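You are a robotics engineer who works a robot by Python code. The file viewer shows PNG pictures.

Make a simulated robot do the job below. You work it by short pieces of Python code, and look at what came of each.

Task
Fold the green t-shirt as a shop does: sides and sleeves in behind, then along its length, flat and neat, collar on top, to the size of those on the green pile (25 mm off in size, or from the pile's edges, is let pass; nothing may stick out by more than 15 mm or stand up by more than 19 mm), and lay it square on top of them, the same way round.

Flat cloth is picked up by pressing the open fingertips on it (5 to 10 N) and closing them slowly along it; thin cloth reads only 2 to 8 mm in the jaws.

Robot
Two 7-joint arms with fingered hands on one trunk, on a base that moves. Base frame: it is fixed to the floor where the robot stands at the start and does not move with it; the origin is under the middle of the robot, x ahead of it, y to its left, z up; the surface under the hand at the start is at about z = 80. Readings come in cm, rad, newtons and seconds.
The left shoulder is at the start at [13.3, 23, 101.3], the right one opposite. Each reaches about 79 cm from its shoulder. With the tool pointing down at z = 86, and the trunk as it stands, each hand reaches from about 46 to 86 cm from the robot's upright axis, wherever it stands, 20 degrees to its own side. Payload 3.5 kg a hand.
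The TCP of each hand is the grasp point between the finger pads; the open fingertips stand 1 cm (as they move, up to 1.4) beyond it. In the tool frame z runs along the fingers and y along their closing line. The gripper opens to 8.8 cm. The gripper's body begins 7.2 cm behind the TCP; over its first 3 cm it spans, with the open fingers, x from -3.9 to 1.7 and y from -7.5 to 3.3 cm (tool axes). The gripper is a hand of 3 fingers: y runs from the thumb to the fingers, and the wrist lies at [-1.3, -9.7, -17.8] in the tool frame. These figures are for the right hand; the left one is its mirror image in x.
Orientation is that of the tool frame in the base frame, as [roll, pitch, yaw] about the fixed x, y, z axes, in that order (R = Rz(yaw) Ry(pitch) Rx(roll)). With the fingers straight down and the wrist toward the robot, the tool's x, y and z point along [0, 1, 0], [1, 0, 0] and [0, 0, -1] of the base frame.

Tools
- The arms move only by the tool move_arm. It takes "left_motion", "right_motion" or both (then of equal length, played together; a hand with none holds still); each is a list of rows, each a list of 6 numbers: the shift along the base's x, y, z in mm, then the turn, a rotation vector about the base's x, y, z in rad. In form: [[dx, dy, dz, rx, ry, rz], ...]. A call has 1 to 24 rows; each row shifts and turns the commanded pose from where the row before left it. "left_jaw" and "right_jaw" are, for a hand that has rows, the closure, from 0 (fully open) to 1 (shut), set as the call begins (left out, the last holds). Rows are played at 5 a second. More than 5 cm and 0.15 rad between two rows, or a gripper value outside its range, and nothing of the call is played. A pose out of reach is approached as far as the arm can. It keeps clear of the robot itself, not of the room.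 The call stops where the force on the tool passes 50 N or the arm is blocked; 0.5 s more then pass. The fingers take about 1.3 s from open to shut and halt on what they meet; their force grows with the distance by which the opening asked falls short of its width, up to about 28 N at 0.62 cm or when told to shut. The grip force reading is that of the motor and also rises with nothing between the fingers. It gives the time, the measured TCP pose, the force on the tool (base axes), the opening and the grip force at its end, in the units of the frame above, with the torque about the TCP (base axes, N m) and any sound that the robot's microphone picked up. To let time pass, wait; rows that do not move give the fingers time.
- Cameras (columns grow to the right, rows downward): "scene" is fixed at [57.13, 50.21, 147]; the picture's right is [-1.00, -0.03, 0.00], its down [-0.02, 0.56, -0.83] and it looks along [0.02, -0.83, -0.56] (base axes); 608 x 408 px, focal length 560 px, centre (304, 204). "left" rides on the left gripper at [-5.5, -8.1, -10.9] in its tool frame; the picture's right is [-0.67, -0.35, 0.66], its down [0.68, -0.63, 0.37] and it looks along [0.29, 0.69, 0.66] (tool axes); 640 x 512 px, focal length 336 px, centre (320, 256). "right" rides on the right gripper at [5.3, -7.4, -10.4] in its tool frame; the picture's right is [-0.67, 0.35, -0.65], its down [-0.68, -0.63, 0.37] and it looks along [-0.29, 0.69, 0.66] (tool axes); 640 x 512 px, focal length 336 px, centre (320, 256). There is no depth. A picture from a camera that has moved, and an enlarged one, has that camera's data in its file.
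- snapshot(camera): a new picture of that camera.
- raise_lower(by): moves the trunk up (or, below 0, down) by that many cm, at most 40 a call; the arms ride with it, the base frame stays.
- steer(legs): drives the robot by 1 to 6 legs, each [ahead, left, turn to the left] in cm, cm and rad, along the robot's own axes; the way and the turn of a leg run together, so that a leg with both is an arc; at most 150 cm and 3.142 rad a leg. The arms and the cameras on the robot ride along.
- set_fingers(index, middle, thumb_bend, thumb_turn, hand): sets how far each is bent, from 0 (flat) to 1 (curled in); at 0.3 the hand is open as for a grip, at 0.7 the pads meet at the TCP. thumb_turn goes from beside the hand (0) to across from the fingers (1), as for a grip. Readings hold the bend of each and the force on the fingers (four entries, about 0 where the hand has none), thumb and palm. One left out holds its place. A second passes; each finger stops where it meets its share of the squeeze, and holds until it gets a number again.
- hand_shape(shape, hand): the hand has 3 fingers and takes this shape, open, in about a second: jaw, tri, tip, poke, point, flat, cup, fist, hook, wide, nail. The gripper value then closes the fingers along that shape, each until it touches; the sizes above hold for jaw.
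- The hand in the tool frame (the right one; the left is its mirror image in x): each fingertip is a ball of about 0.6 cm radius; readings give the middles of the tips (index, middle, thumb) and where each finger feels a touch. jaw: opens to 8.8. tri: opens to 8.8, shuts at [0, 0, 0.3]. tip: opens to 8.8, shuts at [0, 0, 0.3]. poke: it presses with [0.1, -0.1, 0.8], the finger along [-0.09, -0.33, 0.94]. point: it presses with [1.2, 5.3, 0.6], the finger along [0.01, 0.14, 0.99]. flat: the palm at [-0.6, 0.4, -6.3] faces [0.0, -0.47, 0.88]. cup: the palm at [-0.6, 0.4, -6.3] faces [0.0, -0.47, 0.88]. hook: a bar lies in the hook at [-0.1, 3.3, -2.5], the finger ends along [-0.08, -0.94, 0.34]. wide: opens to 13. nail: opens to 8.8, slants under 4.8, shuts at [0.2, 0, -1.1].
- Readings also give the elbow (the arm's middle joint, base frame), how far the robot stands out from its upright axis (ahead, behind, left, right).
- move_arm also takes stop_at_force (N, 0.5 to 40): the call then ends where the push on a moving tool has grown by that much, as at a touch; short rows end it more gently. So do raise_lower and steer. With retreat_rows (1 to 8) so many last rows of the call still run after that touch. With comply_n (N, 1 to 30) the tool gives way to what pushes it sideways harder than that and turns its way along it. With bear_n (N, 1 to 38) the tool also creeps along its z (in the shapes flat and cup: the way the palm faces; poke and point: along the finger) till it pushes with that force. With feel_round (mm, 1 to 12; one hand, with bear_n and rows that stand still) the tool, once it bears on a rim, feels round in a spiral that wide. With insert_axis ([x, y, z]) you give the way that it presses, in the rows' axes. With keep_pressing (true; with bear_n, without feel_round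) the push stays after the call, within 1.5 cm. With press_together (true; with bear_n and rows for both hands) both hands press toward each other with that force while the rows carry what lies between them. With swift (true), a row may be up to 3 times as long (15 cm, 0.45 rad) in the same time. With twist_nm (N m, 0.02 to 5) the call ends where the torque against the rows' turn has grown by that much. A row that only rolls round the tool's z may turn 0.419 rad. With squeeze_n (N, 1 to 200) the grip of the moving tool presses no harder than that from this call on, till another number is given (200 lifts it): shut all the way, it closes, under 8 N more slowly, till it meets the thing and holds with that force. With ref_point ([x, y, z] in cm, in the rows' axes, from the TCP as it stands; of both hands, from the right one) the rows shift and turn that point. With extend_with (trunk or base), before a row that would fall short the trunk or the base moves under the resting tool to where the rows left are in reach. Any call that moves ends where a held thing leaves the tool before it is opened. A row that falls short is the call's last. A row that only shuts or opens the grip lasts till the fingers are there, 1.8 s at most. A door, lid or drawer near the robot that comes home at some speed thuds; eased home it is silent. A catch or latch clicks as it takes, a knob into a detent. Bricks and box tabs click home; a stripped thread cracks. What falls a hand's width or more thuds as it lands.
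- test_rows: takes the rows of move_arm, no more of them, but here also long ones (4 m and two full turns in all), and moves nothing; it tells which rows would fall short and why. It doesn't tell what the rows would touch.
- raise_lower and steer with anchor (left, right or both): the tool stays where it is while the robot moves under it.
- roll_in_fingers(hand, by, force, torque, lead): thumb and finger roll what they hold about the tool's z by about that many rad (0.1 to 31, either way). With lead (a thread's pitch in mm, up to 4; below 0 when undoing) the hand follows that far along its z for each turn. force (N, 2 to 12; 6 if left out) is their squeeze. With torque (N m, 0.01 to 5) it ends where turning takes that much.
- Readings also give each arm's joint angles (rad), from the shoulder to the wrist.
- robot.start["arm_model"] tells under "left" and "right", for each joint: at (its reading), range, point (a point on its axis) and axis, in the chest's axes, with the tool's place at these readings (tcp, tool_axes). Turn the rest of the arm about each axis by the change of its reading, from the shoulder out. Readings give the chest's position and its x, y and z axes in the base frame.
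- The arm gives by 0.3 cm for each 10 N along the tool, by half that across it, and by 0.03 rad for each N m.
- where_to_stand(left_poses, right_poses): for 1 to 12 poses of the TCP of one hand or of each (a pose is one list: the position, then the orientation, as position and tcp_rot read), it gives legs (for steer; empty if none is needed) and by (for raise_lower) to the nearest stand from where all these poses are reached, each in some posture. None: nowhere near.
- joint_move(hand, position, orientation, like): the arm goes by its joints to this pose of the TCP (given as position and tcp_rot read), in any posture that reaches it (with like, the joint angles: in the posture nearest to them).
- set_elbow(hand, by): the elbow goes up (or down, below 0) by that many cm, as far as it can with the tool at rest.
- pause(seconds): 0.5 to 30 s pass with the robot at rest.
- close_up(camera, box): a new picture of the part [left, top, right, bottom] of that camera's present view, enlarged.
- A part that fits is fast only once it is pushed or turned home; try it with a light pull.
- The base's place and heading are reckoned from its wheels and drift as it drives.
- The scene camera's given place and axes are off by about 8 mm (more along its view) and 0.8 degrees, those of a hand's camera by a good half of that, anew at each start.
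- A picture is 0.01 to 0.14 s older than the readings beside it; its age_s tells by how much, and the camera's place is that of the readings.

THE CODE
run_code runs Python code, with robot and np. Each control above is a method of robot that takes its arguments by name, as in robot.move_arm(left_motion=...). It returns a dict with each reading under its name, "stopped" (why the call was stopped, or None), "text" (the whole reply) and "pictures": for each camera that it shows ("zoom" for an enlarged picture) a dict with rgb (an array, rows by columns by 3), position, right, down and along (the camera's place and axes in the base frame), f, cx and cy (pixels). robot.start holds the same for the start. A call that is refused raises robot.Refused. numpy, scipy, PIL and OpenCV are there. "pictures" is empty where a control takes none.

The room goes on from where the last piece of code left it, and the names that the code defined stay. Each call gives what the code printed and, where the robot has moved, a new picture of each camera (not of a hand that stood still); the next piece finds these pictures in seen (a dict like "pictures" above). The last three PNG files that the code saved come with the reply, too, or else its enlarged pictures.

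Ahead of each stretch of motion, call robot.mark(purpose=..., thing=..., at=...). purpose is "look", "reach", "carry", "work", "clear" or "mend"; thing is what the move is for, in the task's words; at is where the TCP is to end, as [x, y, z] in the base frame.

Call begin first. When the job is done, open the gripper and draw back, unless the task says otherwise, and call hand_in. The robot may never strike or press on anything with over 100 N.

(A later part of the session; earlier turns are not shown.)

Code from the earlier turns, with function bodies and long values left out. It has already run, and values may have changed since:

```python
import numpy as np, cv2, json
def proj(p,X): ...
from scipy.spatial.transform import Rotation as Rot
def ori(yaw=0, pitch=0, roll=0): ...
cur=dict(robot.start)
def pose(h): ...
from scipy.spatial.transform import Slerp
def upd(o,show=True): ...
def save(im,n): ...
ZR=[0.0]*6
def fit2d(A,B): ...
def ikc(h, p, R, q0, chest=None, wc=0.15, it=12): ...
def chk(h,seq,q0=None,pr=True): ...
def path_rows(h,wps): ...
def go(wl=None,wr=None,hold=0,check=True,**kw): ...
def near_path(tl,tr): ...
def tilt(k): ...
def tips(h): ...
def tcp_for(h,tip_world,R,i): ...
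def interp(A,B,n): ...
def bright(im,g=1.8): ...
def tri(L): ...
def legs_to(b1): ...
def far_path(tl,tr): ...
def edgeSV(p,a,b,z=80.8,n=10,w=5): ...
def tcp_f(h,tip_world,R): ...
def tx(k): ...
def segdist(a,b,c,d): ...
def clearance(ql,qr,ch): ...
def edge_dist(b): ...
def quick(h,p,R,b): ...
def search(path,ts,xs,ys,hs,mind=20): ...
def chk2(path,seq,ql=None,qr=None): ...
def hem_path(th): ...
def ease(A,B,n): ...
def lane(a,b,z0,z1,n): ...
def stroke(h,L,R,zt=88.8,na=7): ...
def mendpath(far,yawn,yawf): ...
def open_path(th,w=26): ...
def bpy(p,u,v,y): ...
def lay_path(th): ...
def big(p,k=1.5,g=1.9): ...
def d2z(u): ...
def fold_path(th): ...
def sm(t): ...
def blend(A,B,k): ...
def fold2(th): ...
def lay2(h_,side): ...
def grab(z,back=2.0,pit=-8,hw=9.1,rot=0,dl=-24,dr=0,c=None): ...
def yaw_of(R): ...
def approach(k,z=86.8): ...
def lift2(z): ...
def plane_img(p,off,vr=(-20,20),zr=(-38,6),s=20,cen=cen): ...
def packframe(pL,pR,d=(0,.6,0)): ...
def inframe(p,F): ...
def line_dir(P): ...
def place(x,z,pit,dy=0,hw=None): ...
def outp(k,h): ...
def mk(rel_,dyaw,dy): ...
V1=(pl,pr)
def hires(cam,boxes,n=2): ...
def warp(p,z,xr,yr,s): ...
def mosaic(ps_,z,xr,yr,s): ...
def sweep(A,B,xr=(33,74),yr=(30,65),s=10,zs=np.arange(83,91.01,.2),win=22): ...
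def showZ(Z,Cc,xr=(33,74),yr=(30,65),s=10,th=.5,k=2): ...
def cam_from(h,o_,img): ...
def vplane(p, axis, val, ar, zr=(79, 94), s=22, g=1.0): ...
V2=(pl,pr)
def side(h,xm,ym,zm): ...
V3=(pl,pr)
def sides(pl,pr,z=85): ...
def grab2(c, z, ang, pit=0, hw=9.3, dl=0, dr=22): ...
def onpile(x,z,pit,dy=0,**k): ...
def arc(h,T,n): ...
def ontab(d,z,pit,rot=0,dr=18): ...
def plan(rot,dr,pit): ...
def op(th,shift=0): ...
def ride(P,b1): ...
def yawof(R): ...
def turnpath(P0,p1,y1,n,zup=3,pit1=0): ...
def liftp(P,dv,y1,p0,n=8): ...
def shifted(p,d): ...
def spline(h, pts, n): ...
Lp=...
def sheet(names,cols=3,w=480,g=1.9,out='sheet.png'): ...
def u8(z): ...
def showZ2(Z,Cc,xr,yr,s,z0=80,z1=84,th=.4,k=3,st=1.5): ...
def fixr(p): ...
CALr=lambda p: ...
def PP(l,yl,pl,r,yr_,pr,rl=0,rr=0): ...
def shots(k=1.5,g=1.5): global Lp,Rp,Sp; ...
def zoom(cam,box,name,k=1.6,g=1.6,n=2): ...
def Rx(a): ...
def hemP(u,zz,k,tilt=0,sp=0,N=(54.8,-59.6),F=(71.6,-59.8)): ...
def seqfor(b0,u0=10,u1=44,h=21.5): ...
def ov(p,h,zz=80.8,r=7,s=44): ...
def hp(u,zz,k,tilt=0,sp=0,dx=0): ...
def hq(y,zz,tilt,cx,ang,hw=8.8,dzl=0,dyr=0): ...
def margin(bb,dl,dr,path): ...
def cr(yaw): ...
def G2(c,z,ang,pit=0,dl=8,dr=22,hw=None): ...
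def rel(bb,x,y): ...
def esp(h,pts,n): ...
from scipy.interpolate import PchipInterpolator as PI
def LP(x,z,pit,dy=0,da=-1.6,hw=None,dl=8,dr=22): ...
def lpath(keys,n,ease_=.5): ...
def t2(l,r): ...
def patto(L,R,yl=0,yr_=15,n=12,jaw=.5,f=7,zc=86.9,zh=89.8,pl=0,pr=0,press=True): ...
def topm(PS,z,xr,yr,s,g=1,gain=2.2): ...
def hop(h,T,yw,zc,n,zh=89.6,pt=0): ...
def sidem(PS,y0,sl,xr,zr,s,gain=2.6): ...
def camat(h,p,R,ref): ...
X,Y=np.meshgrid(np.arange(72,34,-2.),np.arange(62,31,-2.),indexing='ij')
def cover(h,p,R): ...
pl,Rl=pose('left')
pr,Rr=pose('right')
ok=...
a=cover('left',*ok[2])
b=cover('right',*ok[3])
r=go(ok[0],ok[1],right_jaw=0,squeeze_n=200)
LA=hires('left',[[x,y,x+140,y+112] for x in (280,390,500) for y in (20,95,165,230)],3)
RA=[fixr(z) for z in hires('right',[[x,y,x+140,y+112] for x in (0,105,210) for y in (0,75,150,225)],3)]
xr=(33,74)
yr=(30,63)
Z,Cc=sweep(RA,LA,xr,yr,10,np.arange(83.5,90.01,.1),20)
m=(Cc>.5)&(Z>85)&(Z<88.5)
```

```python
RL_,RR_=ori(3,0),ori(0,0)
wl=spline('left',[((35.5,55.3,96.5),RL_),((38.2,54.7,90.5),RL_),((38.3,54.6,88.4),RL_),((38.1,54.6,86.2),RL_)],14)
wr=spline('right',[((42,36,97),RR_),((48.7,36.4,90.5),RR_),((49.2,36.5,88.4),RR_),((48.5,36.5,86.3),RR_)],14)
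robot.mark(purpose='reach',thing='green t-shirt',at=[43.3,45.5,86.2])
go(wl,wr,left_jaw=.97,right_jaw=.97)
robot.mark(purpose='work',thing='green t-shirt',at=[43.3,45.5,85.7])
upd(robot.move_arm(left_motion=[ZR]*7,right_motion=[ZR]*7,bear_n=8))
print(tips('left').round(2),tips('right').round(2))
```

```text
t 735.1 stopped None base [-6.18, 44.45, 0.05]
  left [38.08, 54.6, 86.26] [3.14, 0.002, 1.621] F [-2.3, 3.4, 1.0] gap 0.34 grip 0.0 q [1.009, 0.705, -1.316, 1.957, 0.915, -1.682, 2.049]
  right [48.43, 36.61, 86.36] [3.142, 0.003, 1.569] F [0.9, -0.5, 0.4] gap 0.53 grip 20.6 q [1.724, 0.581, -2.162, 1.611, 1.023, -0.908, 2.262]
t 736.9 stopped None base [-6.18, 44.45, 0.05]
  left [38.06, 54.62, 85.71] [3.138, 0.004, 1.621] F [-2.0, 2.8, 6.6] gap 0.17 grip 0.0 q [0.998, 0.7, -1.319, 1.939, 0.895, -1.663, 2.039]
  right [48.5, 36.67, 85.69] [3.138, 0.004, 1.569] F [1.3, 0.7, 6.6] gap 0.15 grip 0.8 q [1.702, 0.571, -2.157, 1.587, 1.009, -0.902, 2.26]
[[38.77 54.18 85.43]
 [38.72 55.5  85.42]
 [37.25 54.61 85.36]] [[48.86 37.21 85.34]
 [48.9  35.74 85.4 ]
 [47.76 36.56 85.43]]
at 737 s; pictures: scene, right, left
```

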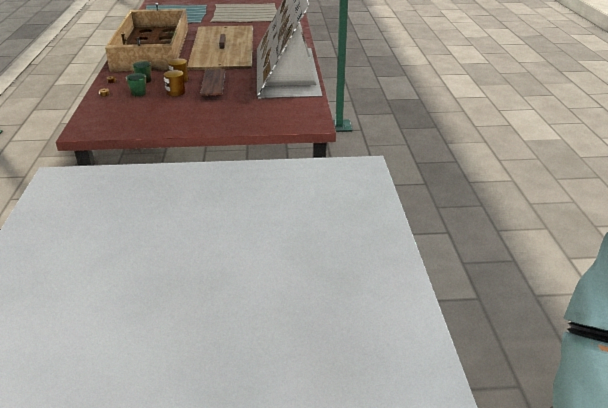

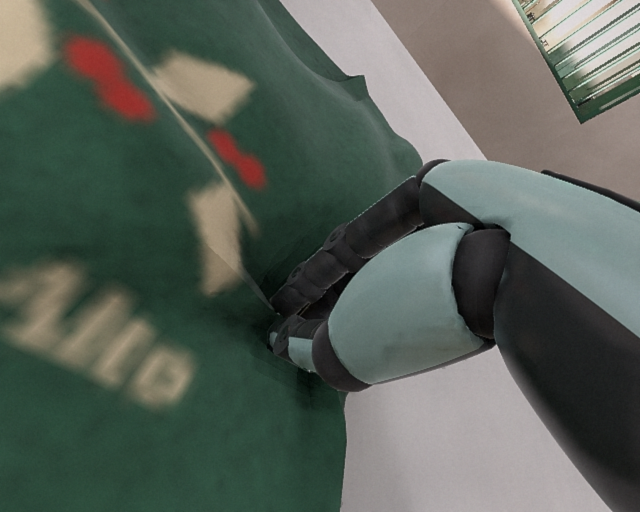

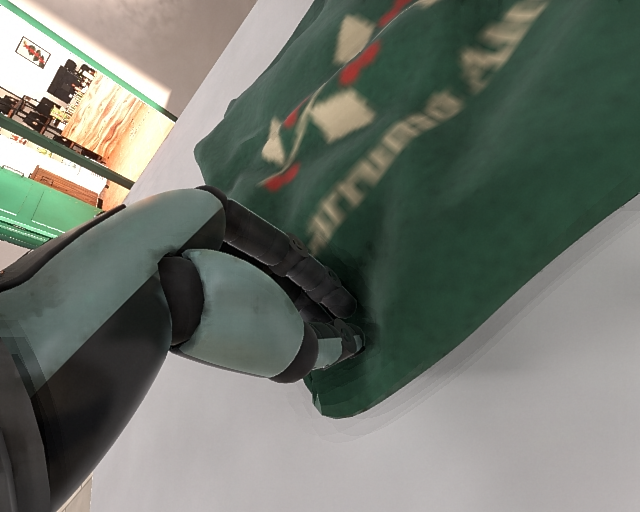

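```python
robot.mark(purpose='clear',thing='green t-shirt',at=[43.3,45.5,89.5])
rows=[[0,0,d,0,0,0] for d in (2,6,12,16)]
upd(robot.move_arm(left_motion=rows,right_motion=rows,left_jaw=.85,right_jaw=.76))
shots()
```

```text
t 738.6 stopped None base [-6.18, 44.45, 0.05]
  left [38.09, 54.6, 89.0] [3.14, 0.002, 1.621] F [-2.9, 2.7, 0.0] gap 1.22 grip 0.0 q [1.038, 0.728, -1.272, 2.011, 1.0, -1.752, 2.063]
  right [48.48, 36.54, 88.9] [3.142, 0.004, 1.569] F [-0.6, -0.2, -0.9] gap 2.34 grip 0.0 q [1.775, 0.623, -2.147, 1.662, 1.077, -0.923, 2.227]
at 739 s; pictures: scene, right, left
```

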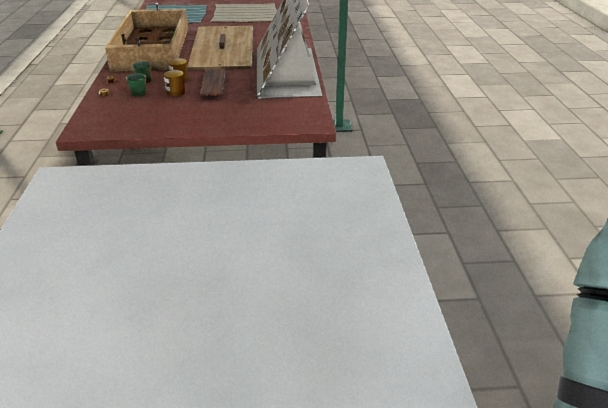

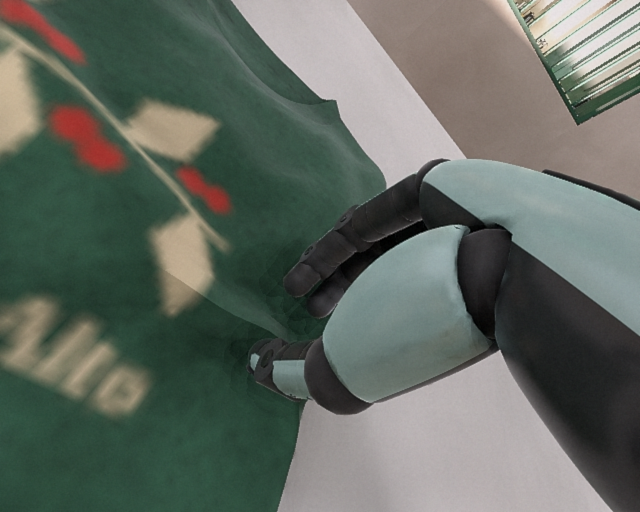

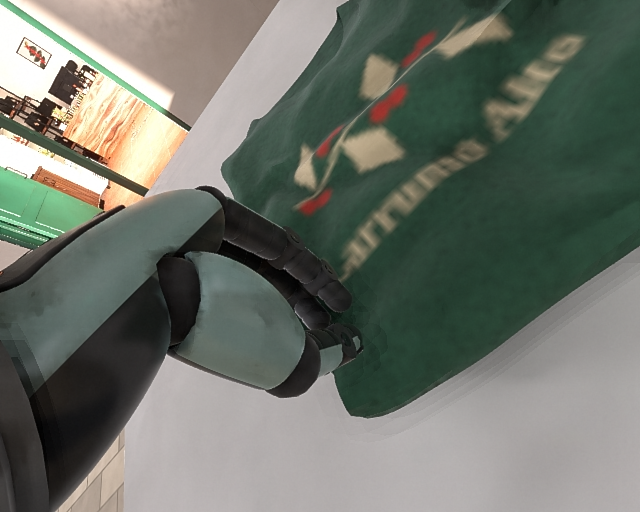

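```python
LAh=hires('left',[[400,0,580,144],[480,0,640,128],[330,60,530,220]],3)
RAh=[fixr(z) for z in hires('right',[[100,180,330,364],[100,320,330,504],[0,150,230,334],[0,300,230,484]],3)]
xr=(40,58);yr=(31,50)
Zh,Ch=sweep(RAh,LAh,xr,yr,12,np.arange(84.5,89.51,.1),18)
save(showZ2(Zh,Ch,xr,yr,12,84,89,.3,4,1.0),'z.png')
save(big(Rp,1.6,2.2),'r.png');save(cv2.resize(bright(LAh[0]['rgb'].astype(np.uint8),2),None,fx=1.6,fy=1.6),'a.png')
```

```text
at 739 s; pictures: z.png, r.png, a.png
```

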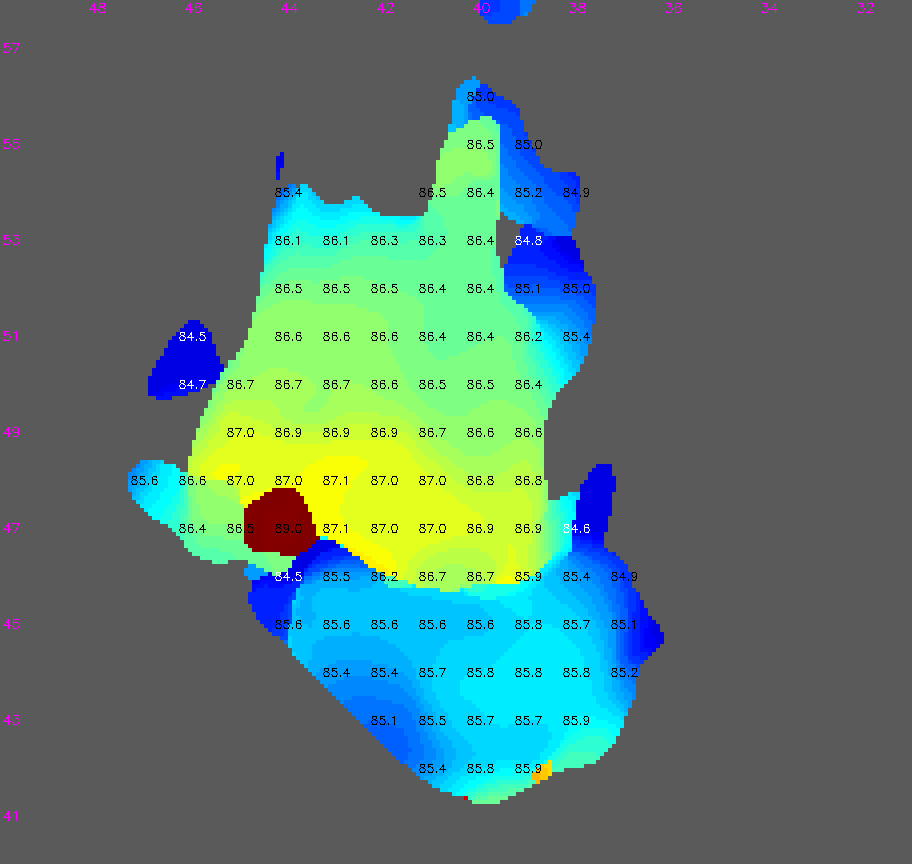

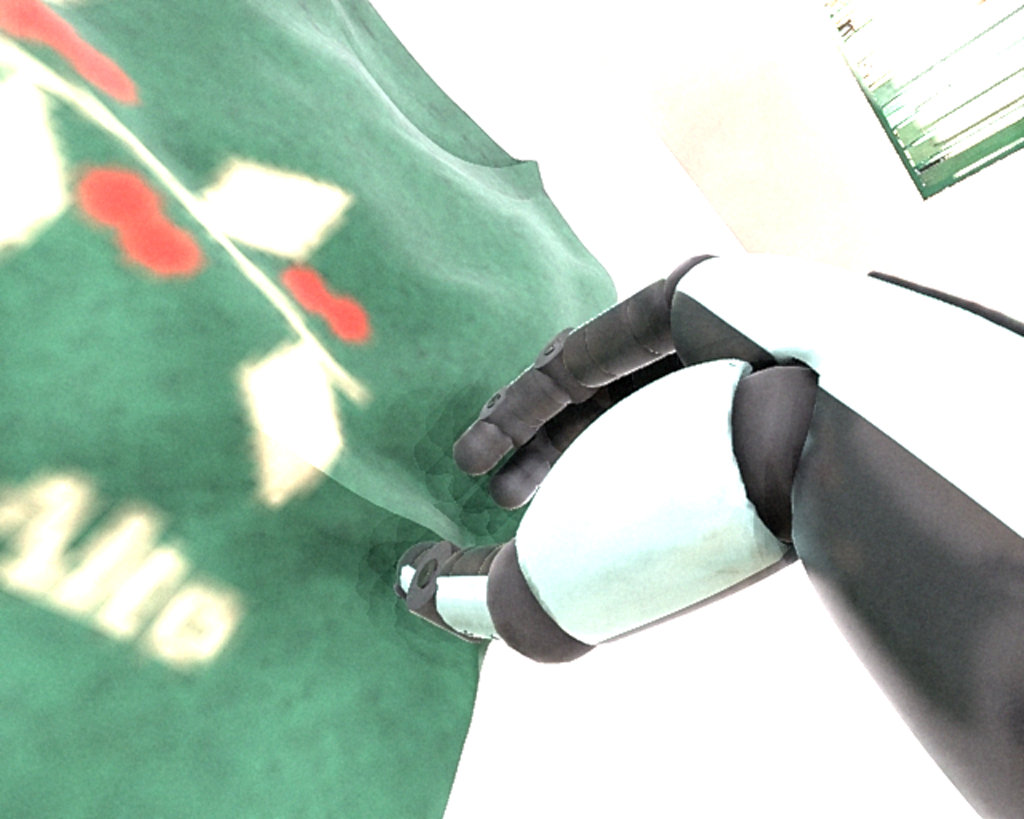

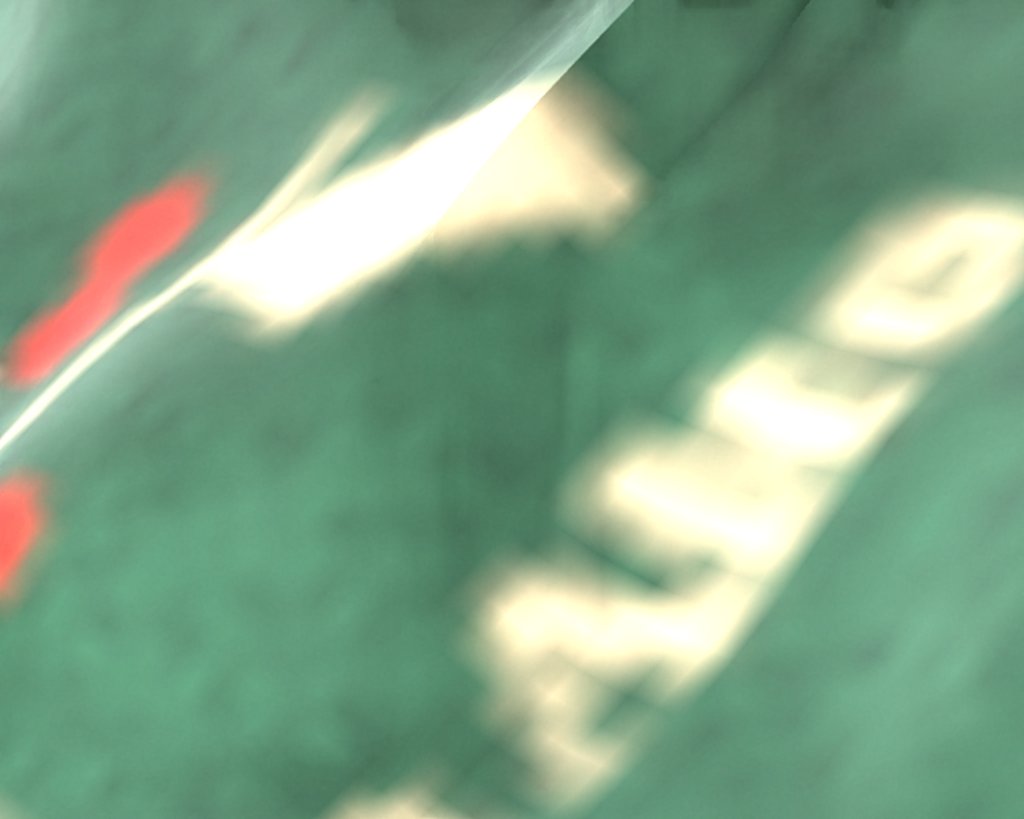

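```python
pl,Rl=pose('left');pr,Rr=pose('right')
wl=spline('left',[(pl+[-.6,0,3],Rl),((34.5,55.6,99),ori(1,0)),((30.5,56.3,105),ori(0,0))],10)
wr=spline('right',[(pr+[-1.2,0,3],Rr),((40,35.8,99.5),ori(0,0)),((30.5,35.2,105),ori(0,0))],10)
robot.mark(purpose='clear',thing='green t-shirt',at=[30.5,45.7,105])
go(wl,wr,left_jaw=0,right_jaw=0)
shots();Lq27,Rq27=Lp,Rp;print(Lp['position'],Rp['position'])
LA=hires('left',[[x,y,x+140,y+112] for x in (280,390,500) for y in (20,95,170,240)],3)
RA=[fixr(z) for z in hires('right',[[x,y,x+140,y+112] for x in (0,105,210) for y in (0,80,160,235)],3)]
xr=(32,75);yr=(29,64)
save(np.hstack([topm(LA+[Lp],85.5,xr,yr,20,gain=2.2),topm(RA+[Rp],85.5,xr,yr,20,gain=2.4)]),'t.png')
xr=(33,74);yr=(30,63)
Z,Cc=sweep(RA,LA,xr,yr,10,np.arange(83.5,90.01,.1),20)
save(showZ2(Z,Cc,xr,yr,10,84,89,.35,3,1.5),'z.png')
m=(Cc>.5)&(Z>85)&(Z<88.5);print(np.median(Z[100:370,40:290][m[100:370,40:290]]))
```

```text
t 741.2 stopped None base [-6.18, 44.45, 0.05]
  left [30.56, 56.34, 105.01] [-3.14, 0.0, 1.574] F [-3.0, 3.0, 1.1] gap 8.59 grip 0.0 q [1.372, 0.962, -1.14, 2.456, 1.644, -2.087, 2.379]
  right [30.5, 35.23, 104.95] [3.138, 0.0, 1.571] F [-0.9, 0.3, -1.0] gap 8.74 grip 0.1 q [2.314, 0.888, -2.129, 2.496, 1.374, -1.26, 2.613]
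[ 22.40482058  50.71662516 116.16936675] [ 23.33968716  39.96124252 114.96733893]
86.39999999999984
at 741 s; pictures: scene, right, left, t.png, z.png
```

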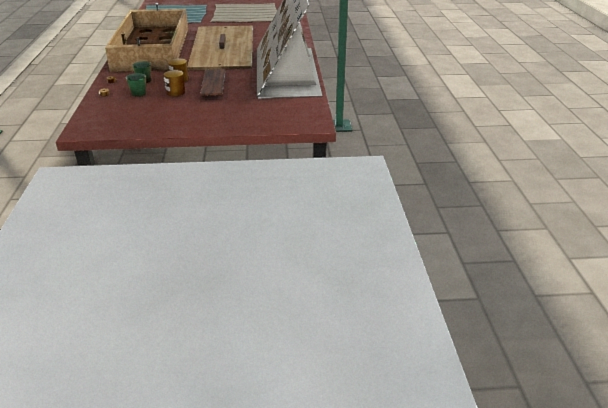

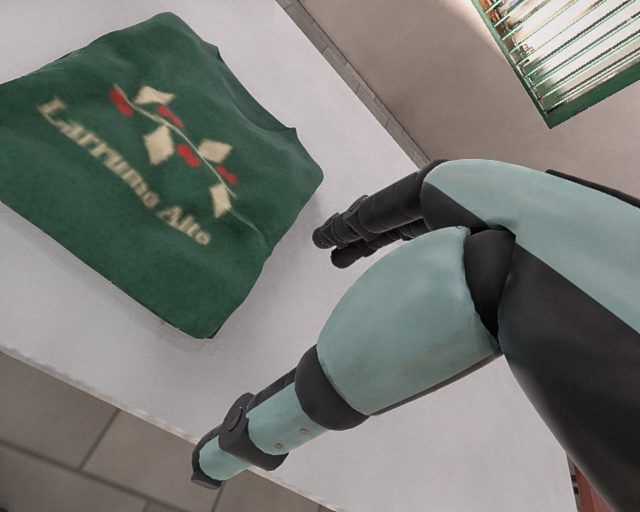

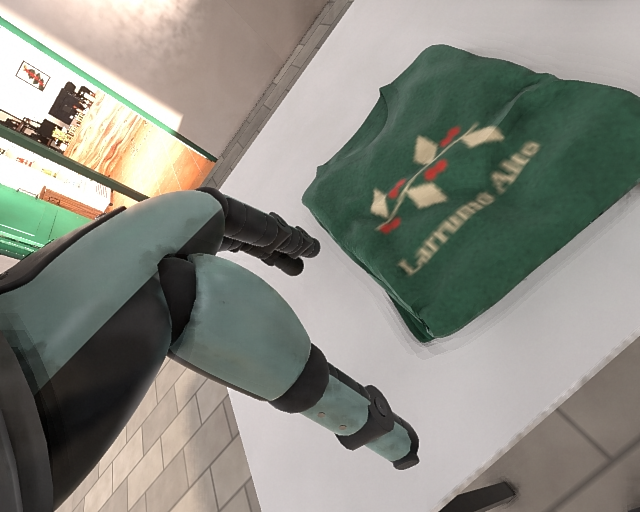

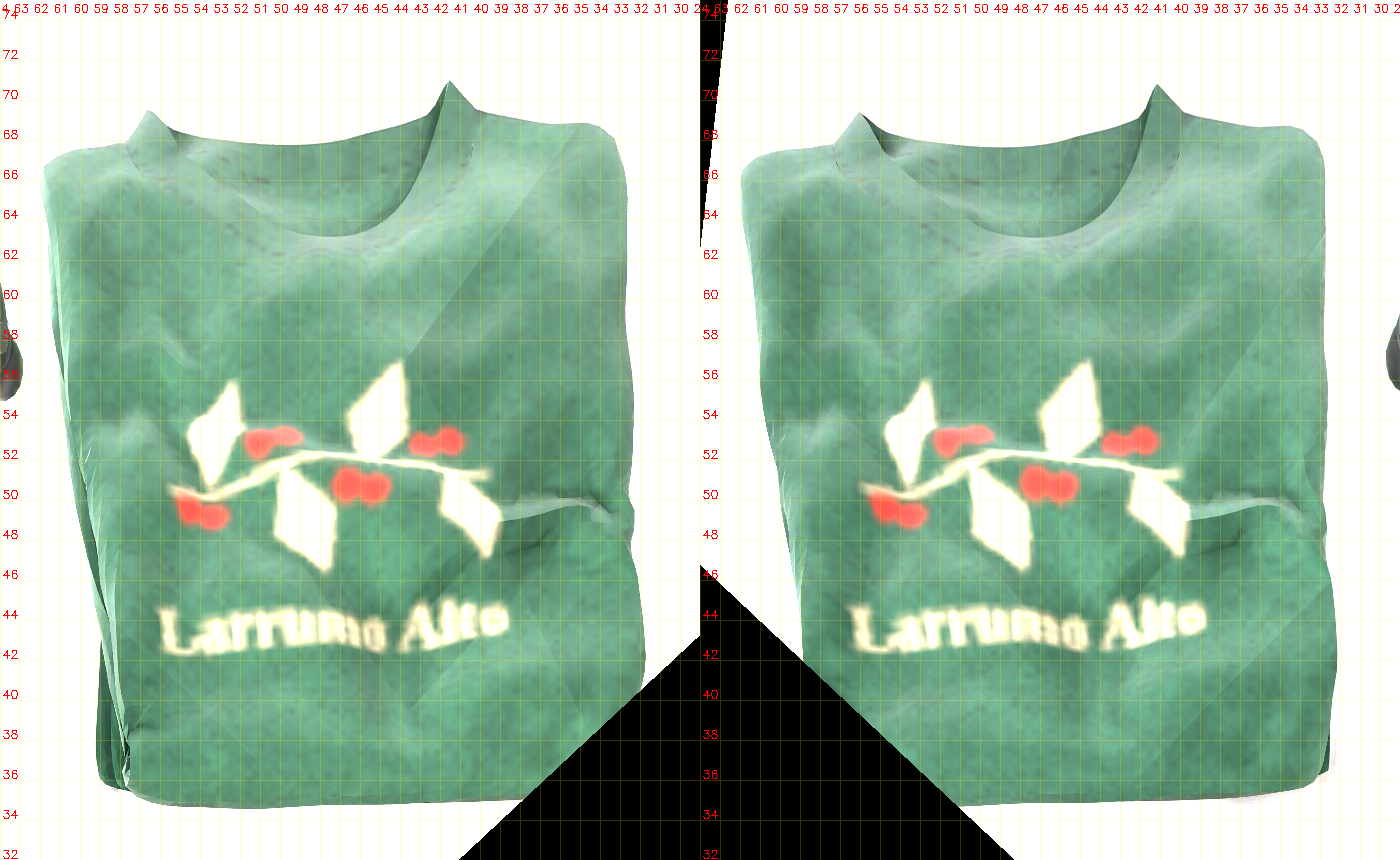

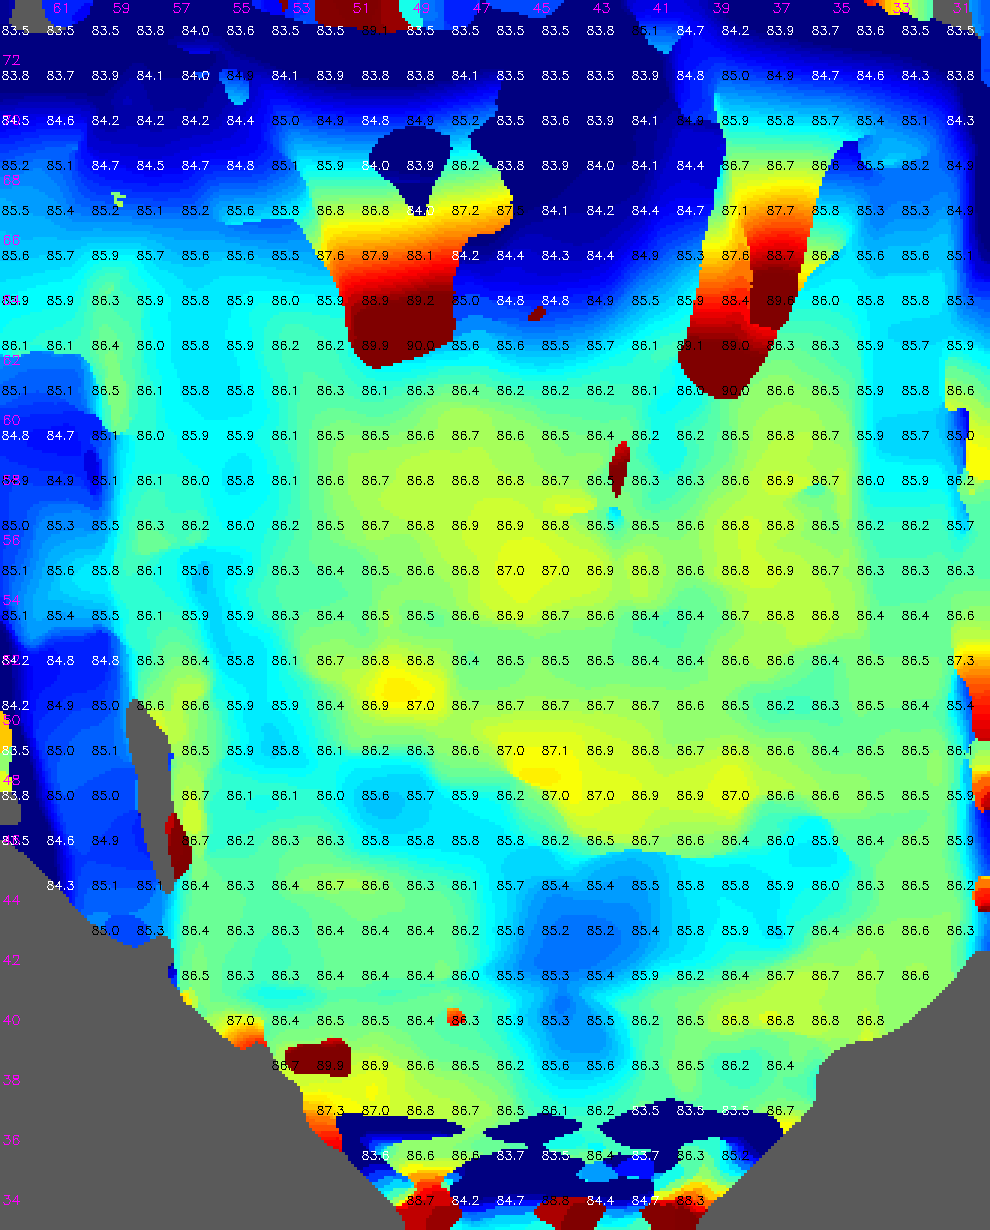

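```python
def ispic(v): return isinstance(v,dict) and 'rgb' in v and 'position' in v
out=[]
for k,v in list(globals().items()):
    if ispic(v): vs=[(k,v)]
    elif isinstance(v,(list,tuple)) and len(v) and ispic(v[0]): vs=[(k+'[0]/%d'%len(v),v[0])]
    elif isinstance(v,dict) and len(v) and all(ispic(x) for x in v.values()): vs=[(k+'.'+str(a),b) for a,b in v.items()]
    else: continue
    for n_,p in vs:
        uv,d=proj(p,[70,47,84]);H_,W_=p['rgb'].shape[:2]
        if p['position'][1]>20 and p['position'][2]<140 and not n_.startswith(('Lq','Rq')): out.append((n_,np.round(p['position'],1).tolist(),uv.round().tolist(),int(p['f'])))
for o in out: print(o)
```

```text
('seen.right', [23.1, 40.5, 115.4], [262.0, 109.0], 336)
('seen.left', [22.4, 50.8, 116.1], [365.0, 123.0], 336)
('p', [42.2, 68.3, 90.7], [294.0, 332.0], 336)
('A', [-15.2, 71.3, 27.3], [-57804.0, -50334.0], 560)
('zf', [59.0, 30.7, 100.9], [-15773.0, -22941.0], 1075)
('RR', [26.5, 41.9, 90.5], [244.0, 154.0], 336)
('Zl', [59.0, 30.7, 100.9], [-9522.0, -13211.0], 637)
('P13.left', [40.1, 22.8, 96.8], [-1162.0, 9973.0], 336)
('P14.left', [40.4, 20.9, 91.7], [1319.0, -4298.0], 336)
('P15.left', [40.4, 20.5, 94.8], [2048.0, -10670.0], 336)
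('P23.left', [65.1, 29.5, 91.0], [197.0, -316.0], 336)
('P24.left', [58.4, 22.5, 109.9], [416.0, 942.0], 336)
('Zl24', [58.4, 22.5, 109.9], [181.0, 1581.0], 688)
('Zl25', [59.0, 30.7, 100.9], [-9522.0, -13211.0], 637)
('ZL', [58.9, 30.8, 101.0], [-19006.0, -26095.0], 1075)
('ZL2', [54.6, 25.8, 95.4], [-538.0, -536.0], 672)
('ZL3', [51.8, 29.3, 100.5], [-3168.0, -3860.0], 1434)
('ZLa', [38.4, 20.1, 96.9], [-397.0, 899.0], 672)
('ZRa', [62.2, 20.1, 96.5], [189.0, -580.0], 672)
('Bq', [-38.9, 52.1, 26.3], [-709.0, -1215.0], 560)
('V1[0]/2', [33.7, 53.4, 109.3], [313.0, 182.0], 336)
('HL[0]/2', [47.2, 61.2, 106.0], [174.0, 260.0], 672)
('HR[0]/2', [49.0, 32.8, 104.9], [379.0, 198.0], 672)
('LL', [23.2, 52.9, 89.9], [340.0, 200.0], 336)
('HL0[0]/3', [33.7, 53.4, 109.3], [-14.0, 285.0], 672)
('HR0[0]/3', [37.9, 43.4, 108.0], [450.0, 196.0], 672)
('V2[0]/2', [47.2, 61.2, 106.0], [407.0, 130.0], 336)
('V3[0]/2', [47.7, 60.8, 96.8], [499.0, 26.0], 336)
('HL3[0]/2', [47.7, 60.8, 96.8], [378.0, 53.0], 672)
('HR3[0]/2', [48.7, 32.5, 95.4], [273.0, 20.0], 672)
('L0', [36.4, 47.8, 109.5], [354.0, 421.0], 1132)
('Lp', [22.4, 50.7, 116.2], [363.0, 125.0], 336)
('Rp', [23.3, 40.0, 115.0], [261.0, 105.0], 336)
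('LA[0]/12', [22.4, 50.7, 116.2], [378.0, 479.0], 1536)
('RA[0]/12', [23.3, 40.0, 115.0], [1191.0, 481.0], 1536)
('RA0[0]/8', [35.7, 38.3, 108.2], [1069.0, 454.0], 1132)
('LA0[0]/8', [36.4, 47.8, 109.5], [354.0, 421.0], 1132)
('RA1[0]/6', [47.4, 46.1, 95.9], [106.0, -586.0], 1132)
('LA2[0]/6', [47.1, 47.6, 97.0], [207.0, 472.0], 860)
('RA2[0]/6', [48.9, 39.0, 95.8], [866.0, 337.0], 860)
('LA6[0]/8', [43.7, 59.5, 106.6], [377.0, 382.0], 1075)
('LS[0]/4', [42.1, 67.9, 91.4], [60.0, 194.0], 1075)
('LA21[0]/8', [40.4, 59.2, 109.0], [357.0, 394.0], 1075)
('RA21[0]/8', [41.5, 31.8, 107.7], [735.0, 322.0], 1075)
('LA22[0]/12', [25.8, 52.0, 119.8], [327.0, 414.0], 1536)
('RA22[0]/12', [26.6, 38.7, 118.6], [1229.0, 471.0], 1536)
('LAh[0]/3', [30.2, 48.7, 100.1], [-316.0, 223.0], 1195)
('RAh[0]/4', [41.3, 41.3, 99.0], [490.0, -340.0], 935)
at 741 s; pictures: none, as the robot has not moved
```

```python
ims=[bright(p['rgb'].astype(np.uint8),1.8) for p in (V1[0],V1[1],V2[0],V2[1],V3[0],V3[1])]
save(np.vstack([np.hstack(ims[0::2]),np.hstack(ims[1::2])]),'v.png')
for p in (V1+V2+V3): print(np.round(p['position'],1))
```

```text
[ 33.7  53.4 109.3]
[ 37.9  43.4 108. ]
[ 47.2  61.2 106. ]
[ 49.   32.8 104.9]
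[47.7 60.8 96.8]
[48.7 32.5 95.4]
at 741 s; pictures: v.png
```

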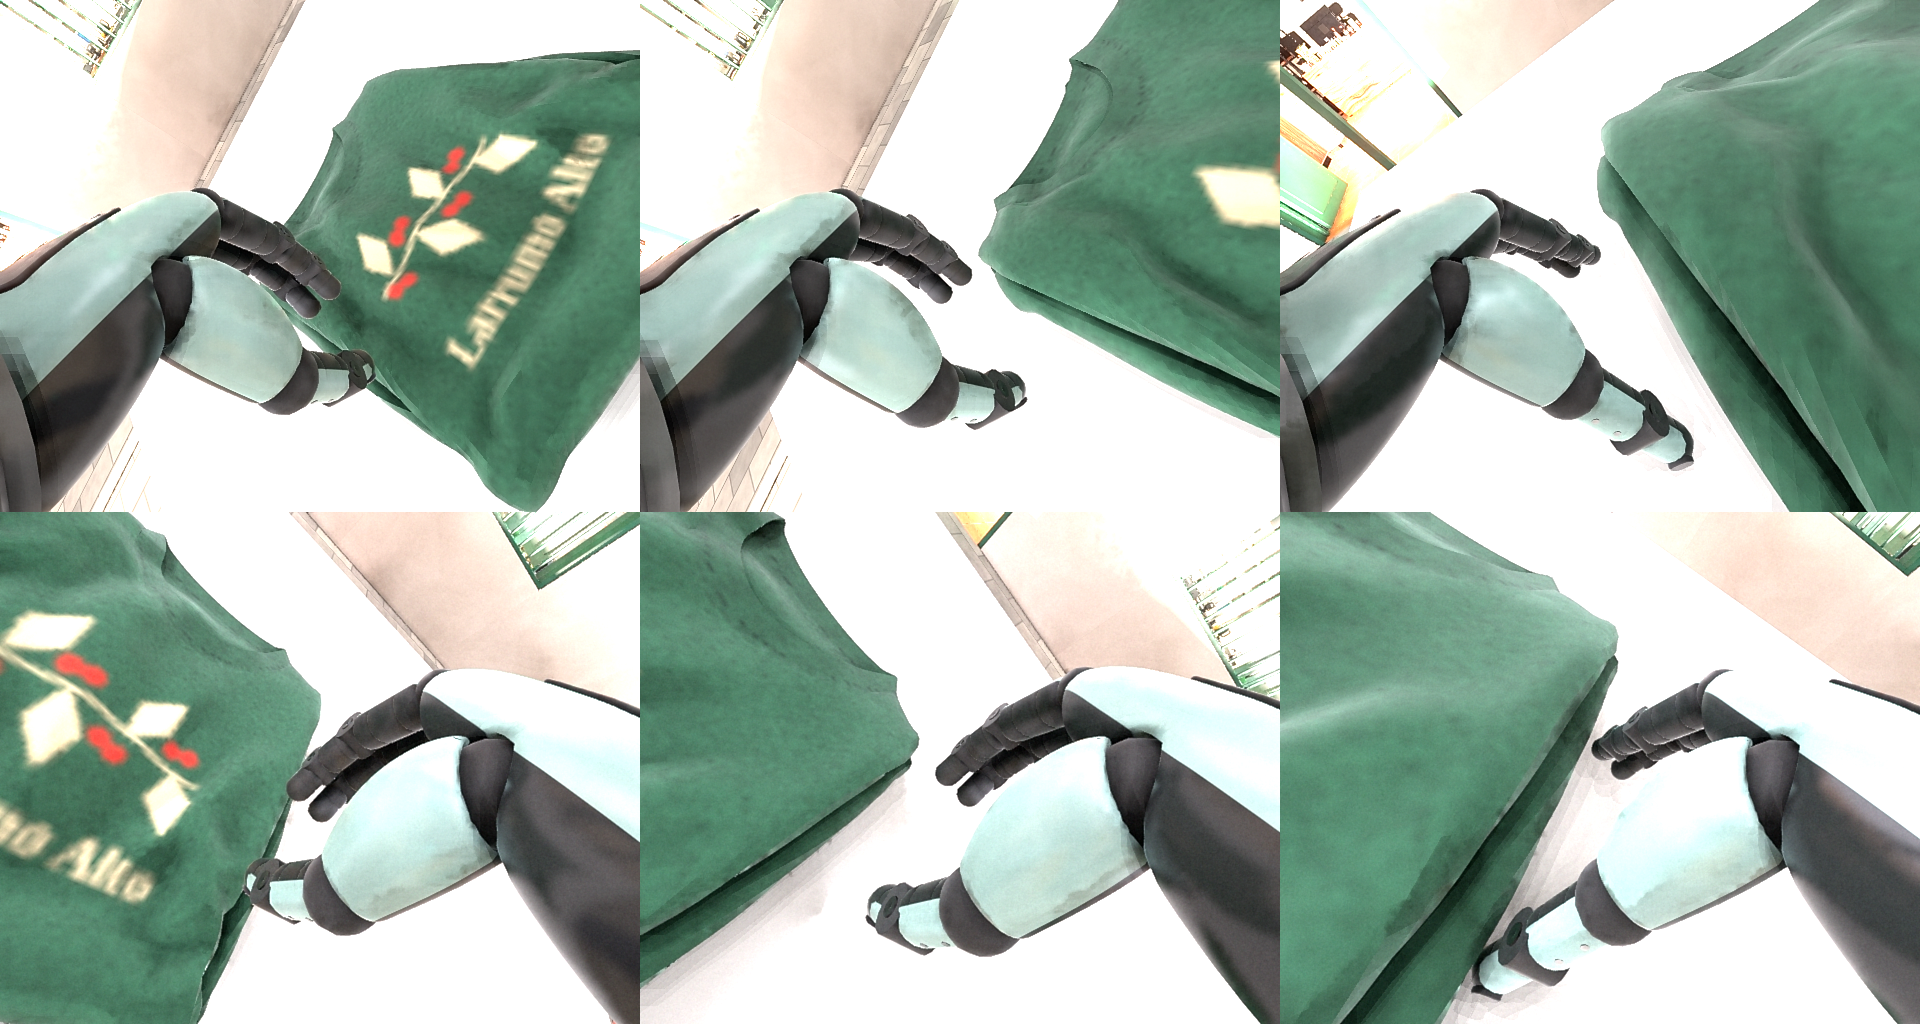

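```python
found=[];seenid=set()
def walk(n_,v,dep=0):
    if ispic(v):
        if id(v) in seenid: return
        seenid.add(id(v))
        try:
            uv,d=proj(v,[[71,40.2,84],[70.6,54.4,84],[36.5,33,84],[36.2,58,84]]);H_,W_=v['rgb'].shape[:2]
            ins=(d>0)&(uv[:,0]>0)&(uv[:,0]<W_)&(uv[:,1]>0)&(uv[:,1]<H_)
            if ins[:2].any(): found.append((n_,v,ins))
        except Exception as e: pass
    elif dep<3 and isinstance(v,(list,tuple)) and len(v)<200:
        for i,x in enumerate(v): walk('%s[%d]'%(n_,i),x,dep+1)
    elif dep<3 and isinstance(v,dict) and len(v)<200:
        for k,x in list(v.items()): walk('%s[%r]'%(n_,k),x,dep+1)
for k,v in list(globals().items()):
    if not k.startswith(('Lq','Rq','LA','RA','__','found','seen')): walk(k,v)
for n_,v,ins in found: print(n_,np.round(v['position'],1),int(v['f']),ins.astype(int))
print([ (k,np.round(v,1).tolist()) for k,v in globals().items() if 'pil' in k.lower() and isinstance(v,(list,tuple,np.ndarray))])
```

```text
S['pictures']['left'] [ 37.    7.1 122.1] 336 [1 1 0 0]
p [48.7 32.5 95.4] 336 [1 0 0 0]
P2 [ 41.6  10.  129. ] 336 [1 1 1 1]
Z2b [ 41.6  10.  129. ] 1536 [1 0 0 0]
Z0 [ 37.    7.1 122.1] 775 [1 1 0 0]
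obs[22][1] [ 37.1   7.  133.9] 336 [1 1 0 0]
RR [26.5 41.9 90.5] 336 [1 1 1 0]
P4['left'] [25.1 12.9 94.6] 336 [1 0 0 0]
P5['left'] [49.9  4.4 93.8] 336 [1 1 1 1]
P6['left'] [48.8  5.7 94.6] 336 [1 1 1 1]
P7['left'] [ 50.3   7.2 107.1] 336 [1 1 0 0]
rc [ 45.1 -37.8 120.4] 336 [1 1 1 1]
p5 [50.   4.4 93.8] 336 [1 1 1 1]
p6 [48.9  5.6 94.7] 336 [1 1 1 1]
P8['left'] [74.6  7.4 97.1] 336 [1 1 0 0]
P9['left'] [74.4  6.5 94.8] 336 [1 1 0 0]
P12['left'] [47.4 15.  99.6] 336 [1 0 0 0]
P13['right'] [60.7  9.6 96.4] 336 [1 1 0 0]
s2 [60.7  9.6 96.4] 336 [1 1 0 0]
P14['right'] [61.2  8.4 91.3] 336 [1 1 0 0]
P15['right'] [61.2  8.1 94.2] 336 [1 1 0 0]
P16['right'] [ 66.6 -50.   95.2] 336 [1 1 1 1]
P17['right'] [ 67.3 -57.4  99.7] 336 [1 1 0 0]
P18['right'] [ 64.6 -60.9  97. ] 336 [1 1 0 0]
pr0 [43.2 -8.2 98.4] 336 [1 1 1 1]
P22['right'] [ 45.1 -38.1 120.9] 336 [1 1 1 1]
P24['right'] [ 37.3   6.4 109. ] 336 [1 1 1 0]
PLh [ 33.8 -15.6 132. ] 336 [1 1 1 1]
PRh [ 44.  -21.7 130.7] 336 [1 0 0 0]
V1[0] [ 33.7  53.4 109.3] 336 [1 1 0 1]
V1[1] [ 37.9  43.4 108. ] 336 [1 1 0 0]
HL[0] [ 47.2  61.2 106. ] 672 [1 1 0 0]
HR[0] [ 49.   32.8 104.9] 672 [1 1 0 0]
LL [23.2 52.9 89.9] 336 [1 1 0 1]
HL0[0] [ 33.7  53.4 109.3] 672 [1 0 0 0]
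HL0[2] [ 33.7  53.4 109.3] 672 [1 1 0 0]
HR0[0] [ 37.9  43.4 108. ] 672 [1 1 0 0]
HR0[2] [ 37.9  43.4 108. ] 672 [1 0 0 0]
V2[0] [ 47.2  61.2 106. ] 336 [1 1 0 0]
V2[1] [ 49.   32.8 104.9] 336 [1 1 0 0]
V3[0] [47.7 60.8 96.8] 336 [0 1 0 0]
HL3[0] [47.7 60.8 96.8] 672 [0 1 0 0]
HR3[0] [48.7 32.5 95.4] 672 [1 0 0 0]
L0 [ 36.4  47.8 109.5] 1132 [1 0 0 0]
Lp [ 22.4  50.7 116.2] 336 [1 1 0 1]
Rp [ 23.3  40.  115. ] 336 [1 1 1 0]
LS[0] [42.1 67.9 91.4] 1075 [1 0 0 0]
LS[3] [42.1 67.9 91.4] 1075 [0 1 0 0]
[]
at 741 s; pictures: none, as the robot has not moved
```

```python
F={n_:v for n_,v,_ in found}
names=['P2',"S['pictures']['left']",'Z0','obs[22][1]','PLh',"P22['right']","P24['right']","P7['left']","P8['left']"]
ims=[]
for n_ in names:
    im=bright(F[n_]['rgb'].astype(np.uint8),1.4).copy();cv2.putText(im,n_,(5,20),0,.7,(255,0,0),2)
    for q in ([71.3,40.2,84.2],[70.6,54.4,84.2],[36.7,32.4,83.5],[36.2,58.3,83.5]):
        uv,d=proj(F[n_],q)
        if d>0: cv2.circle(im,tuple(int(round(t)) for t in uv),4,(255,0,0),1)
    ims.append(im)
save(np.vstack([np.hstack(ims[i:i+3]) for i in (0,3,6)]),'v.png')
```

```text
at 741 s; pictures: v.png
```

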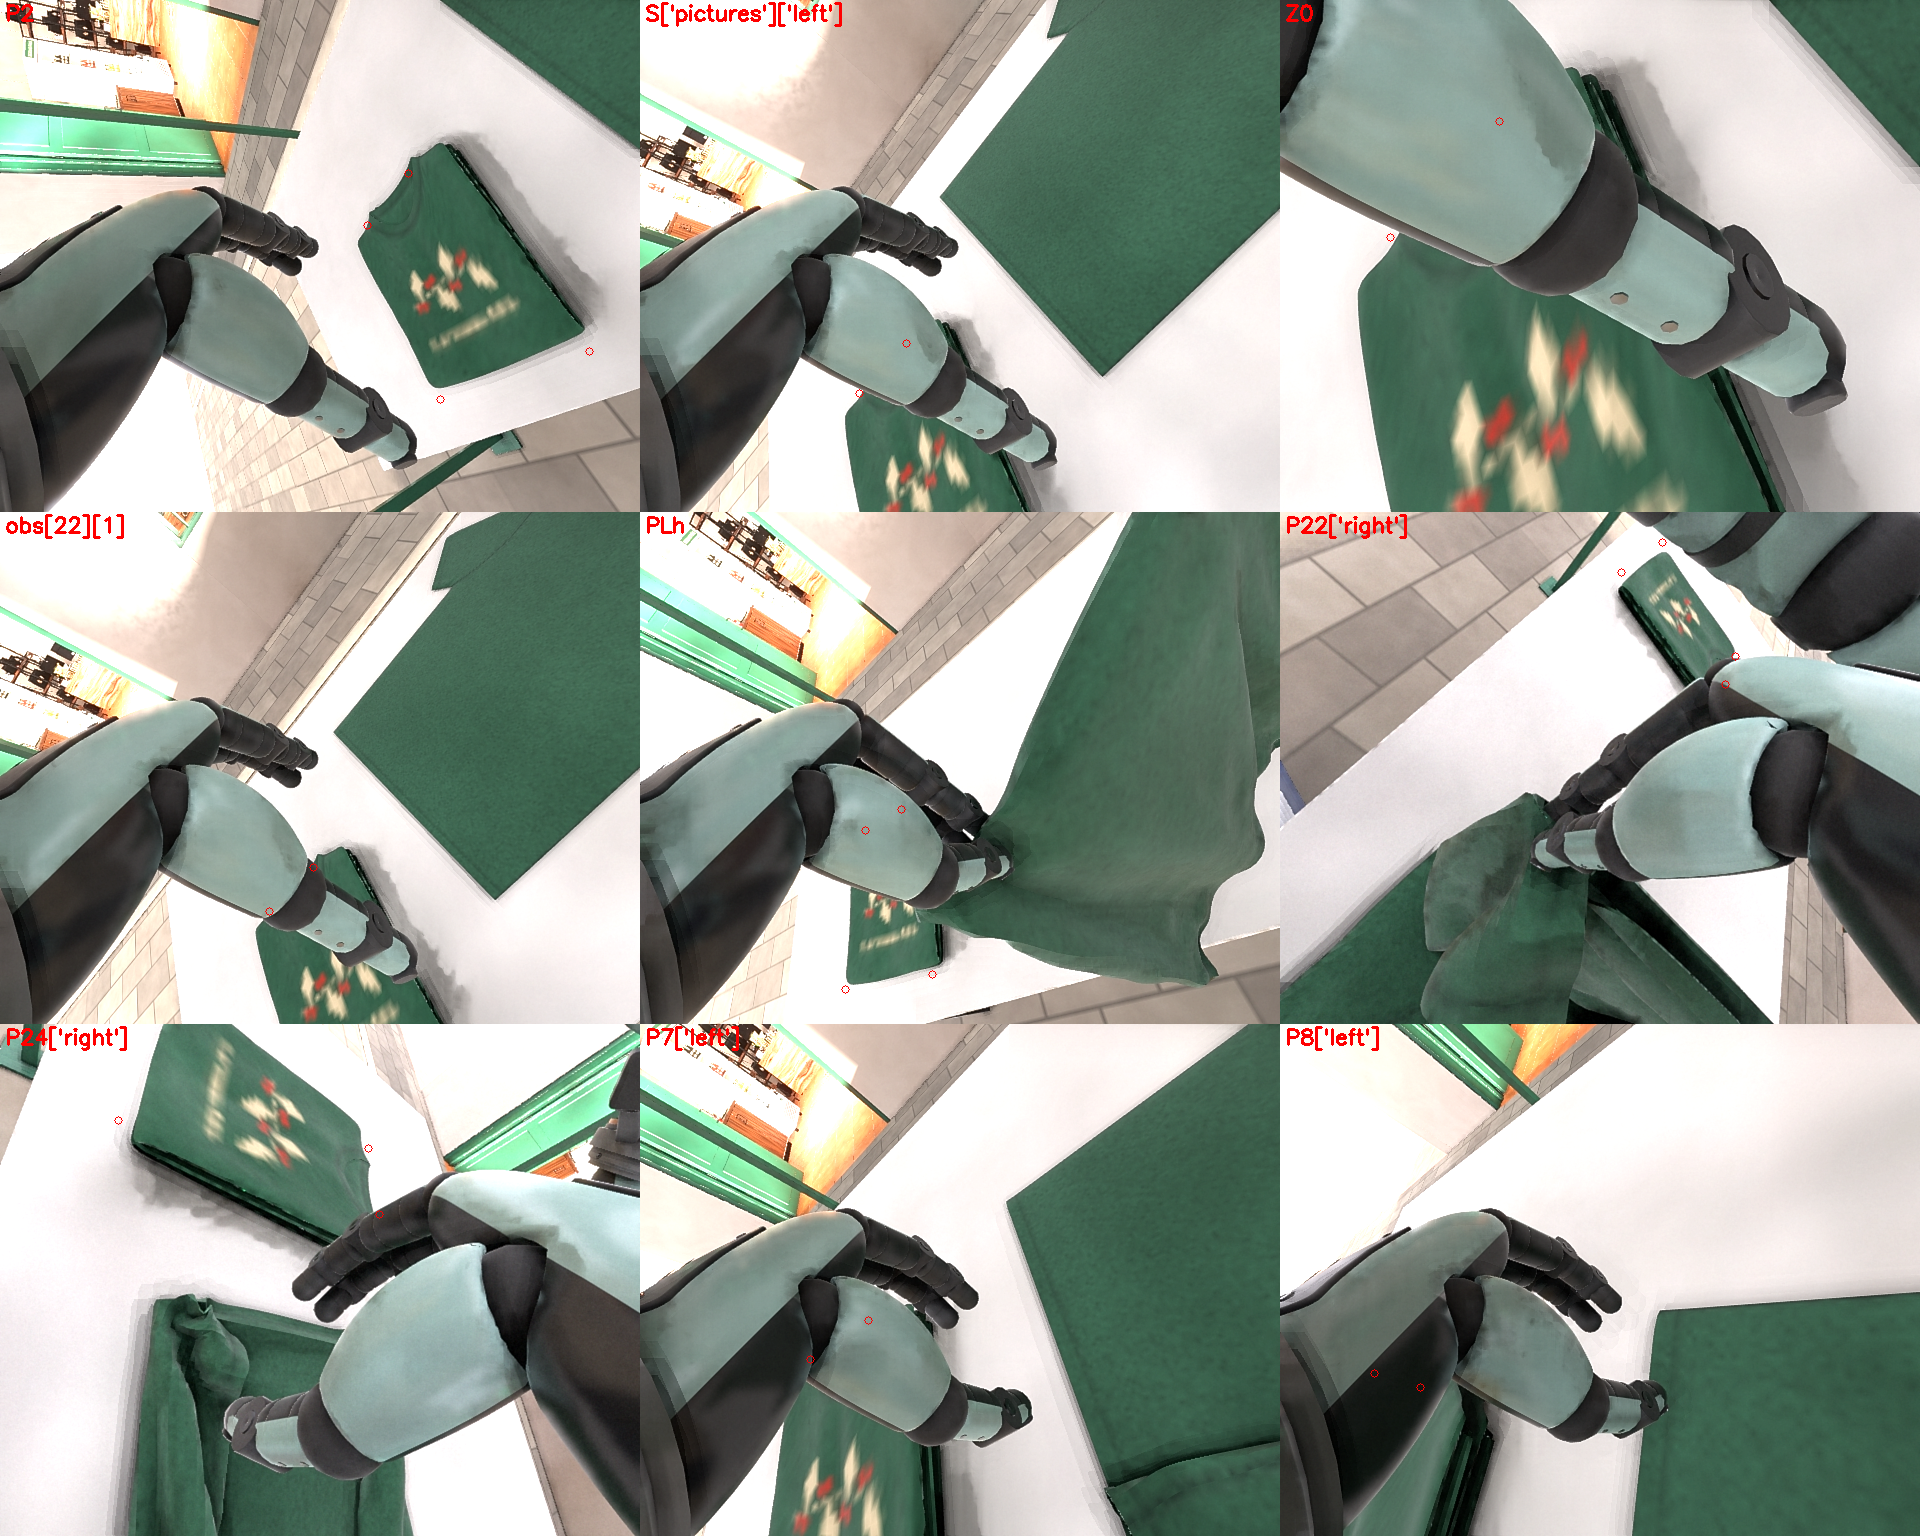

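```python
a=topm([F['P2']],84.0,(33,77),(26,62),22,gain=2.0);b=topm(LA+[Lp],85.0,(31,75),(28,64),22,gain=2.2)
save(np.hstack([a,b]),'t.png')
save(cv2.resize(bright(F['Z2b']['rgb'].astype(np.uint8),1.8),None,fx=1.5,fy=1.5),'a.png')
```

```text
at 741 s; pictures: t.png, a.png
```

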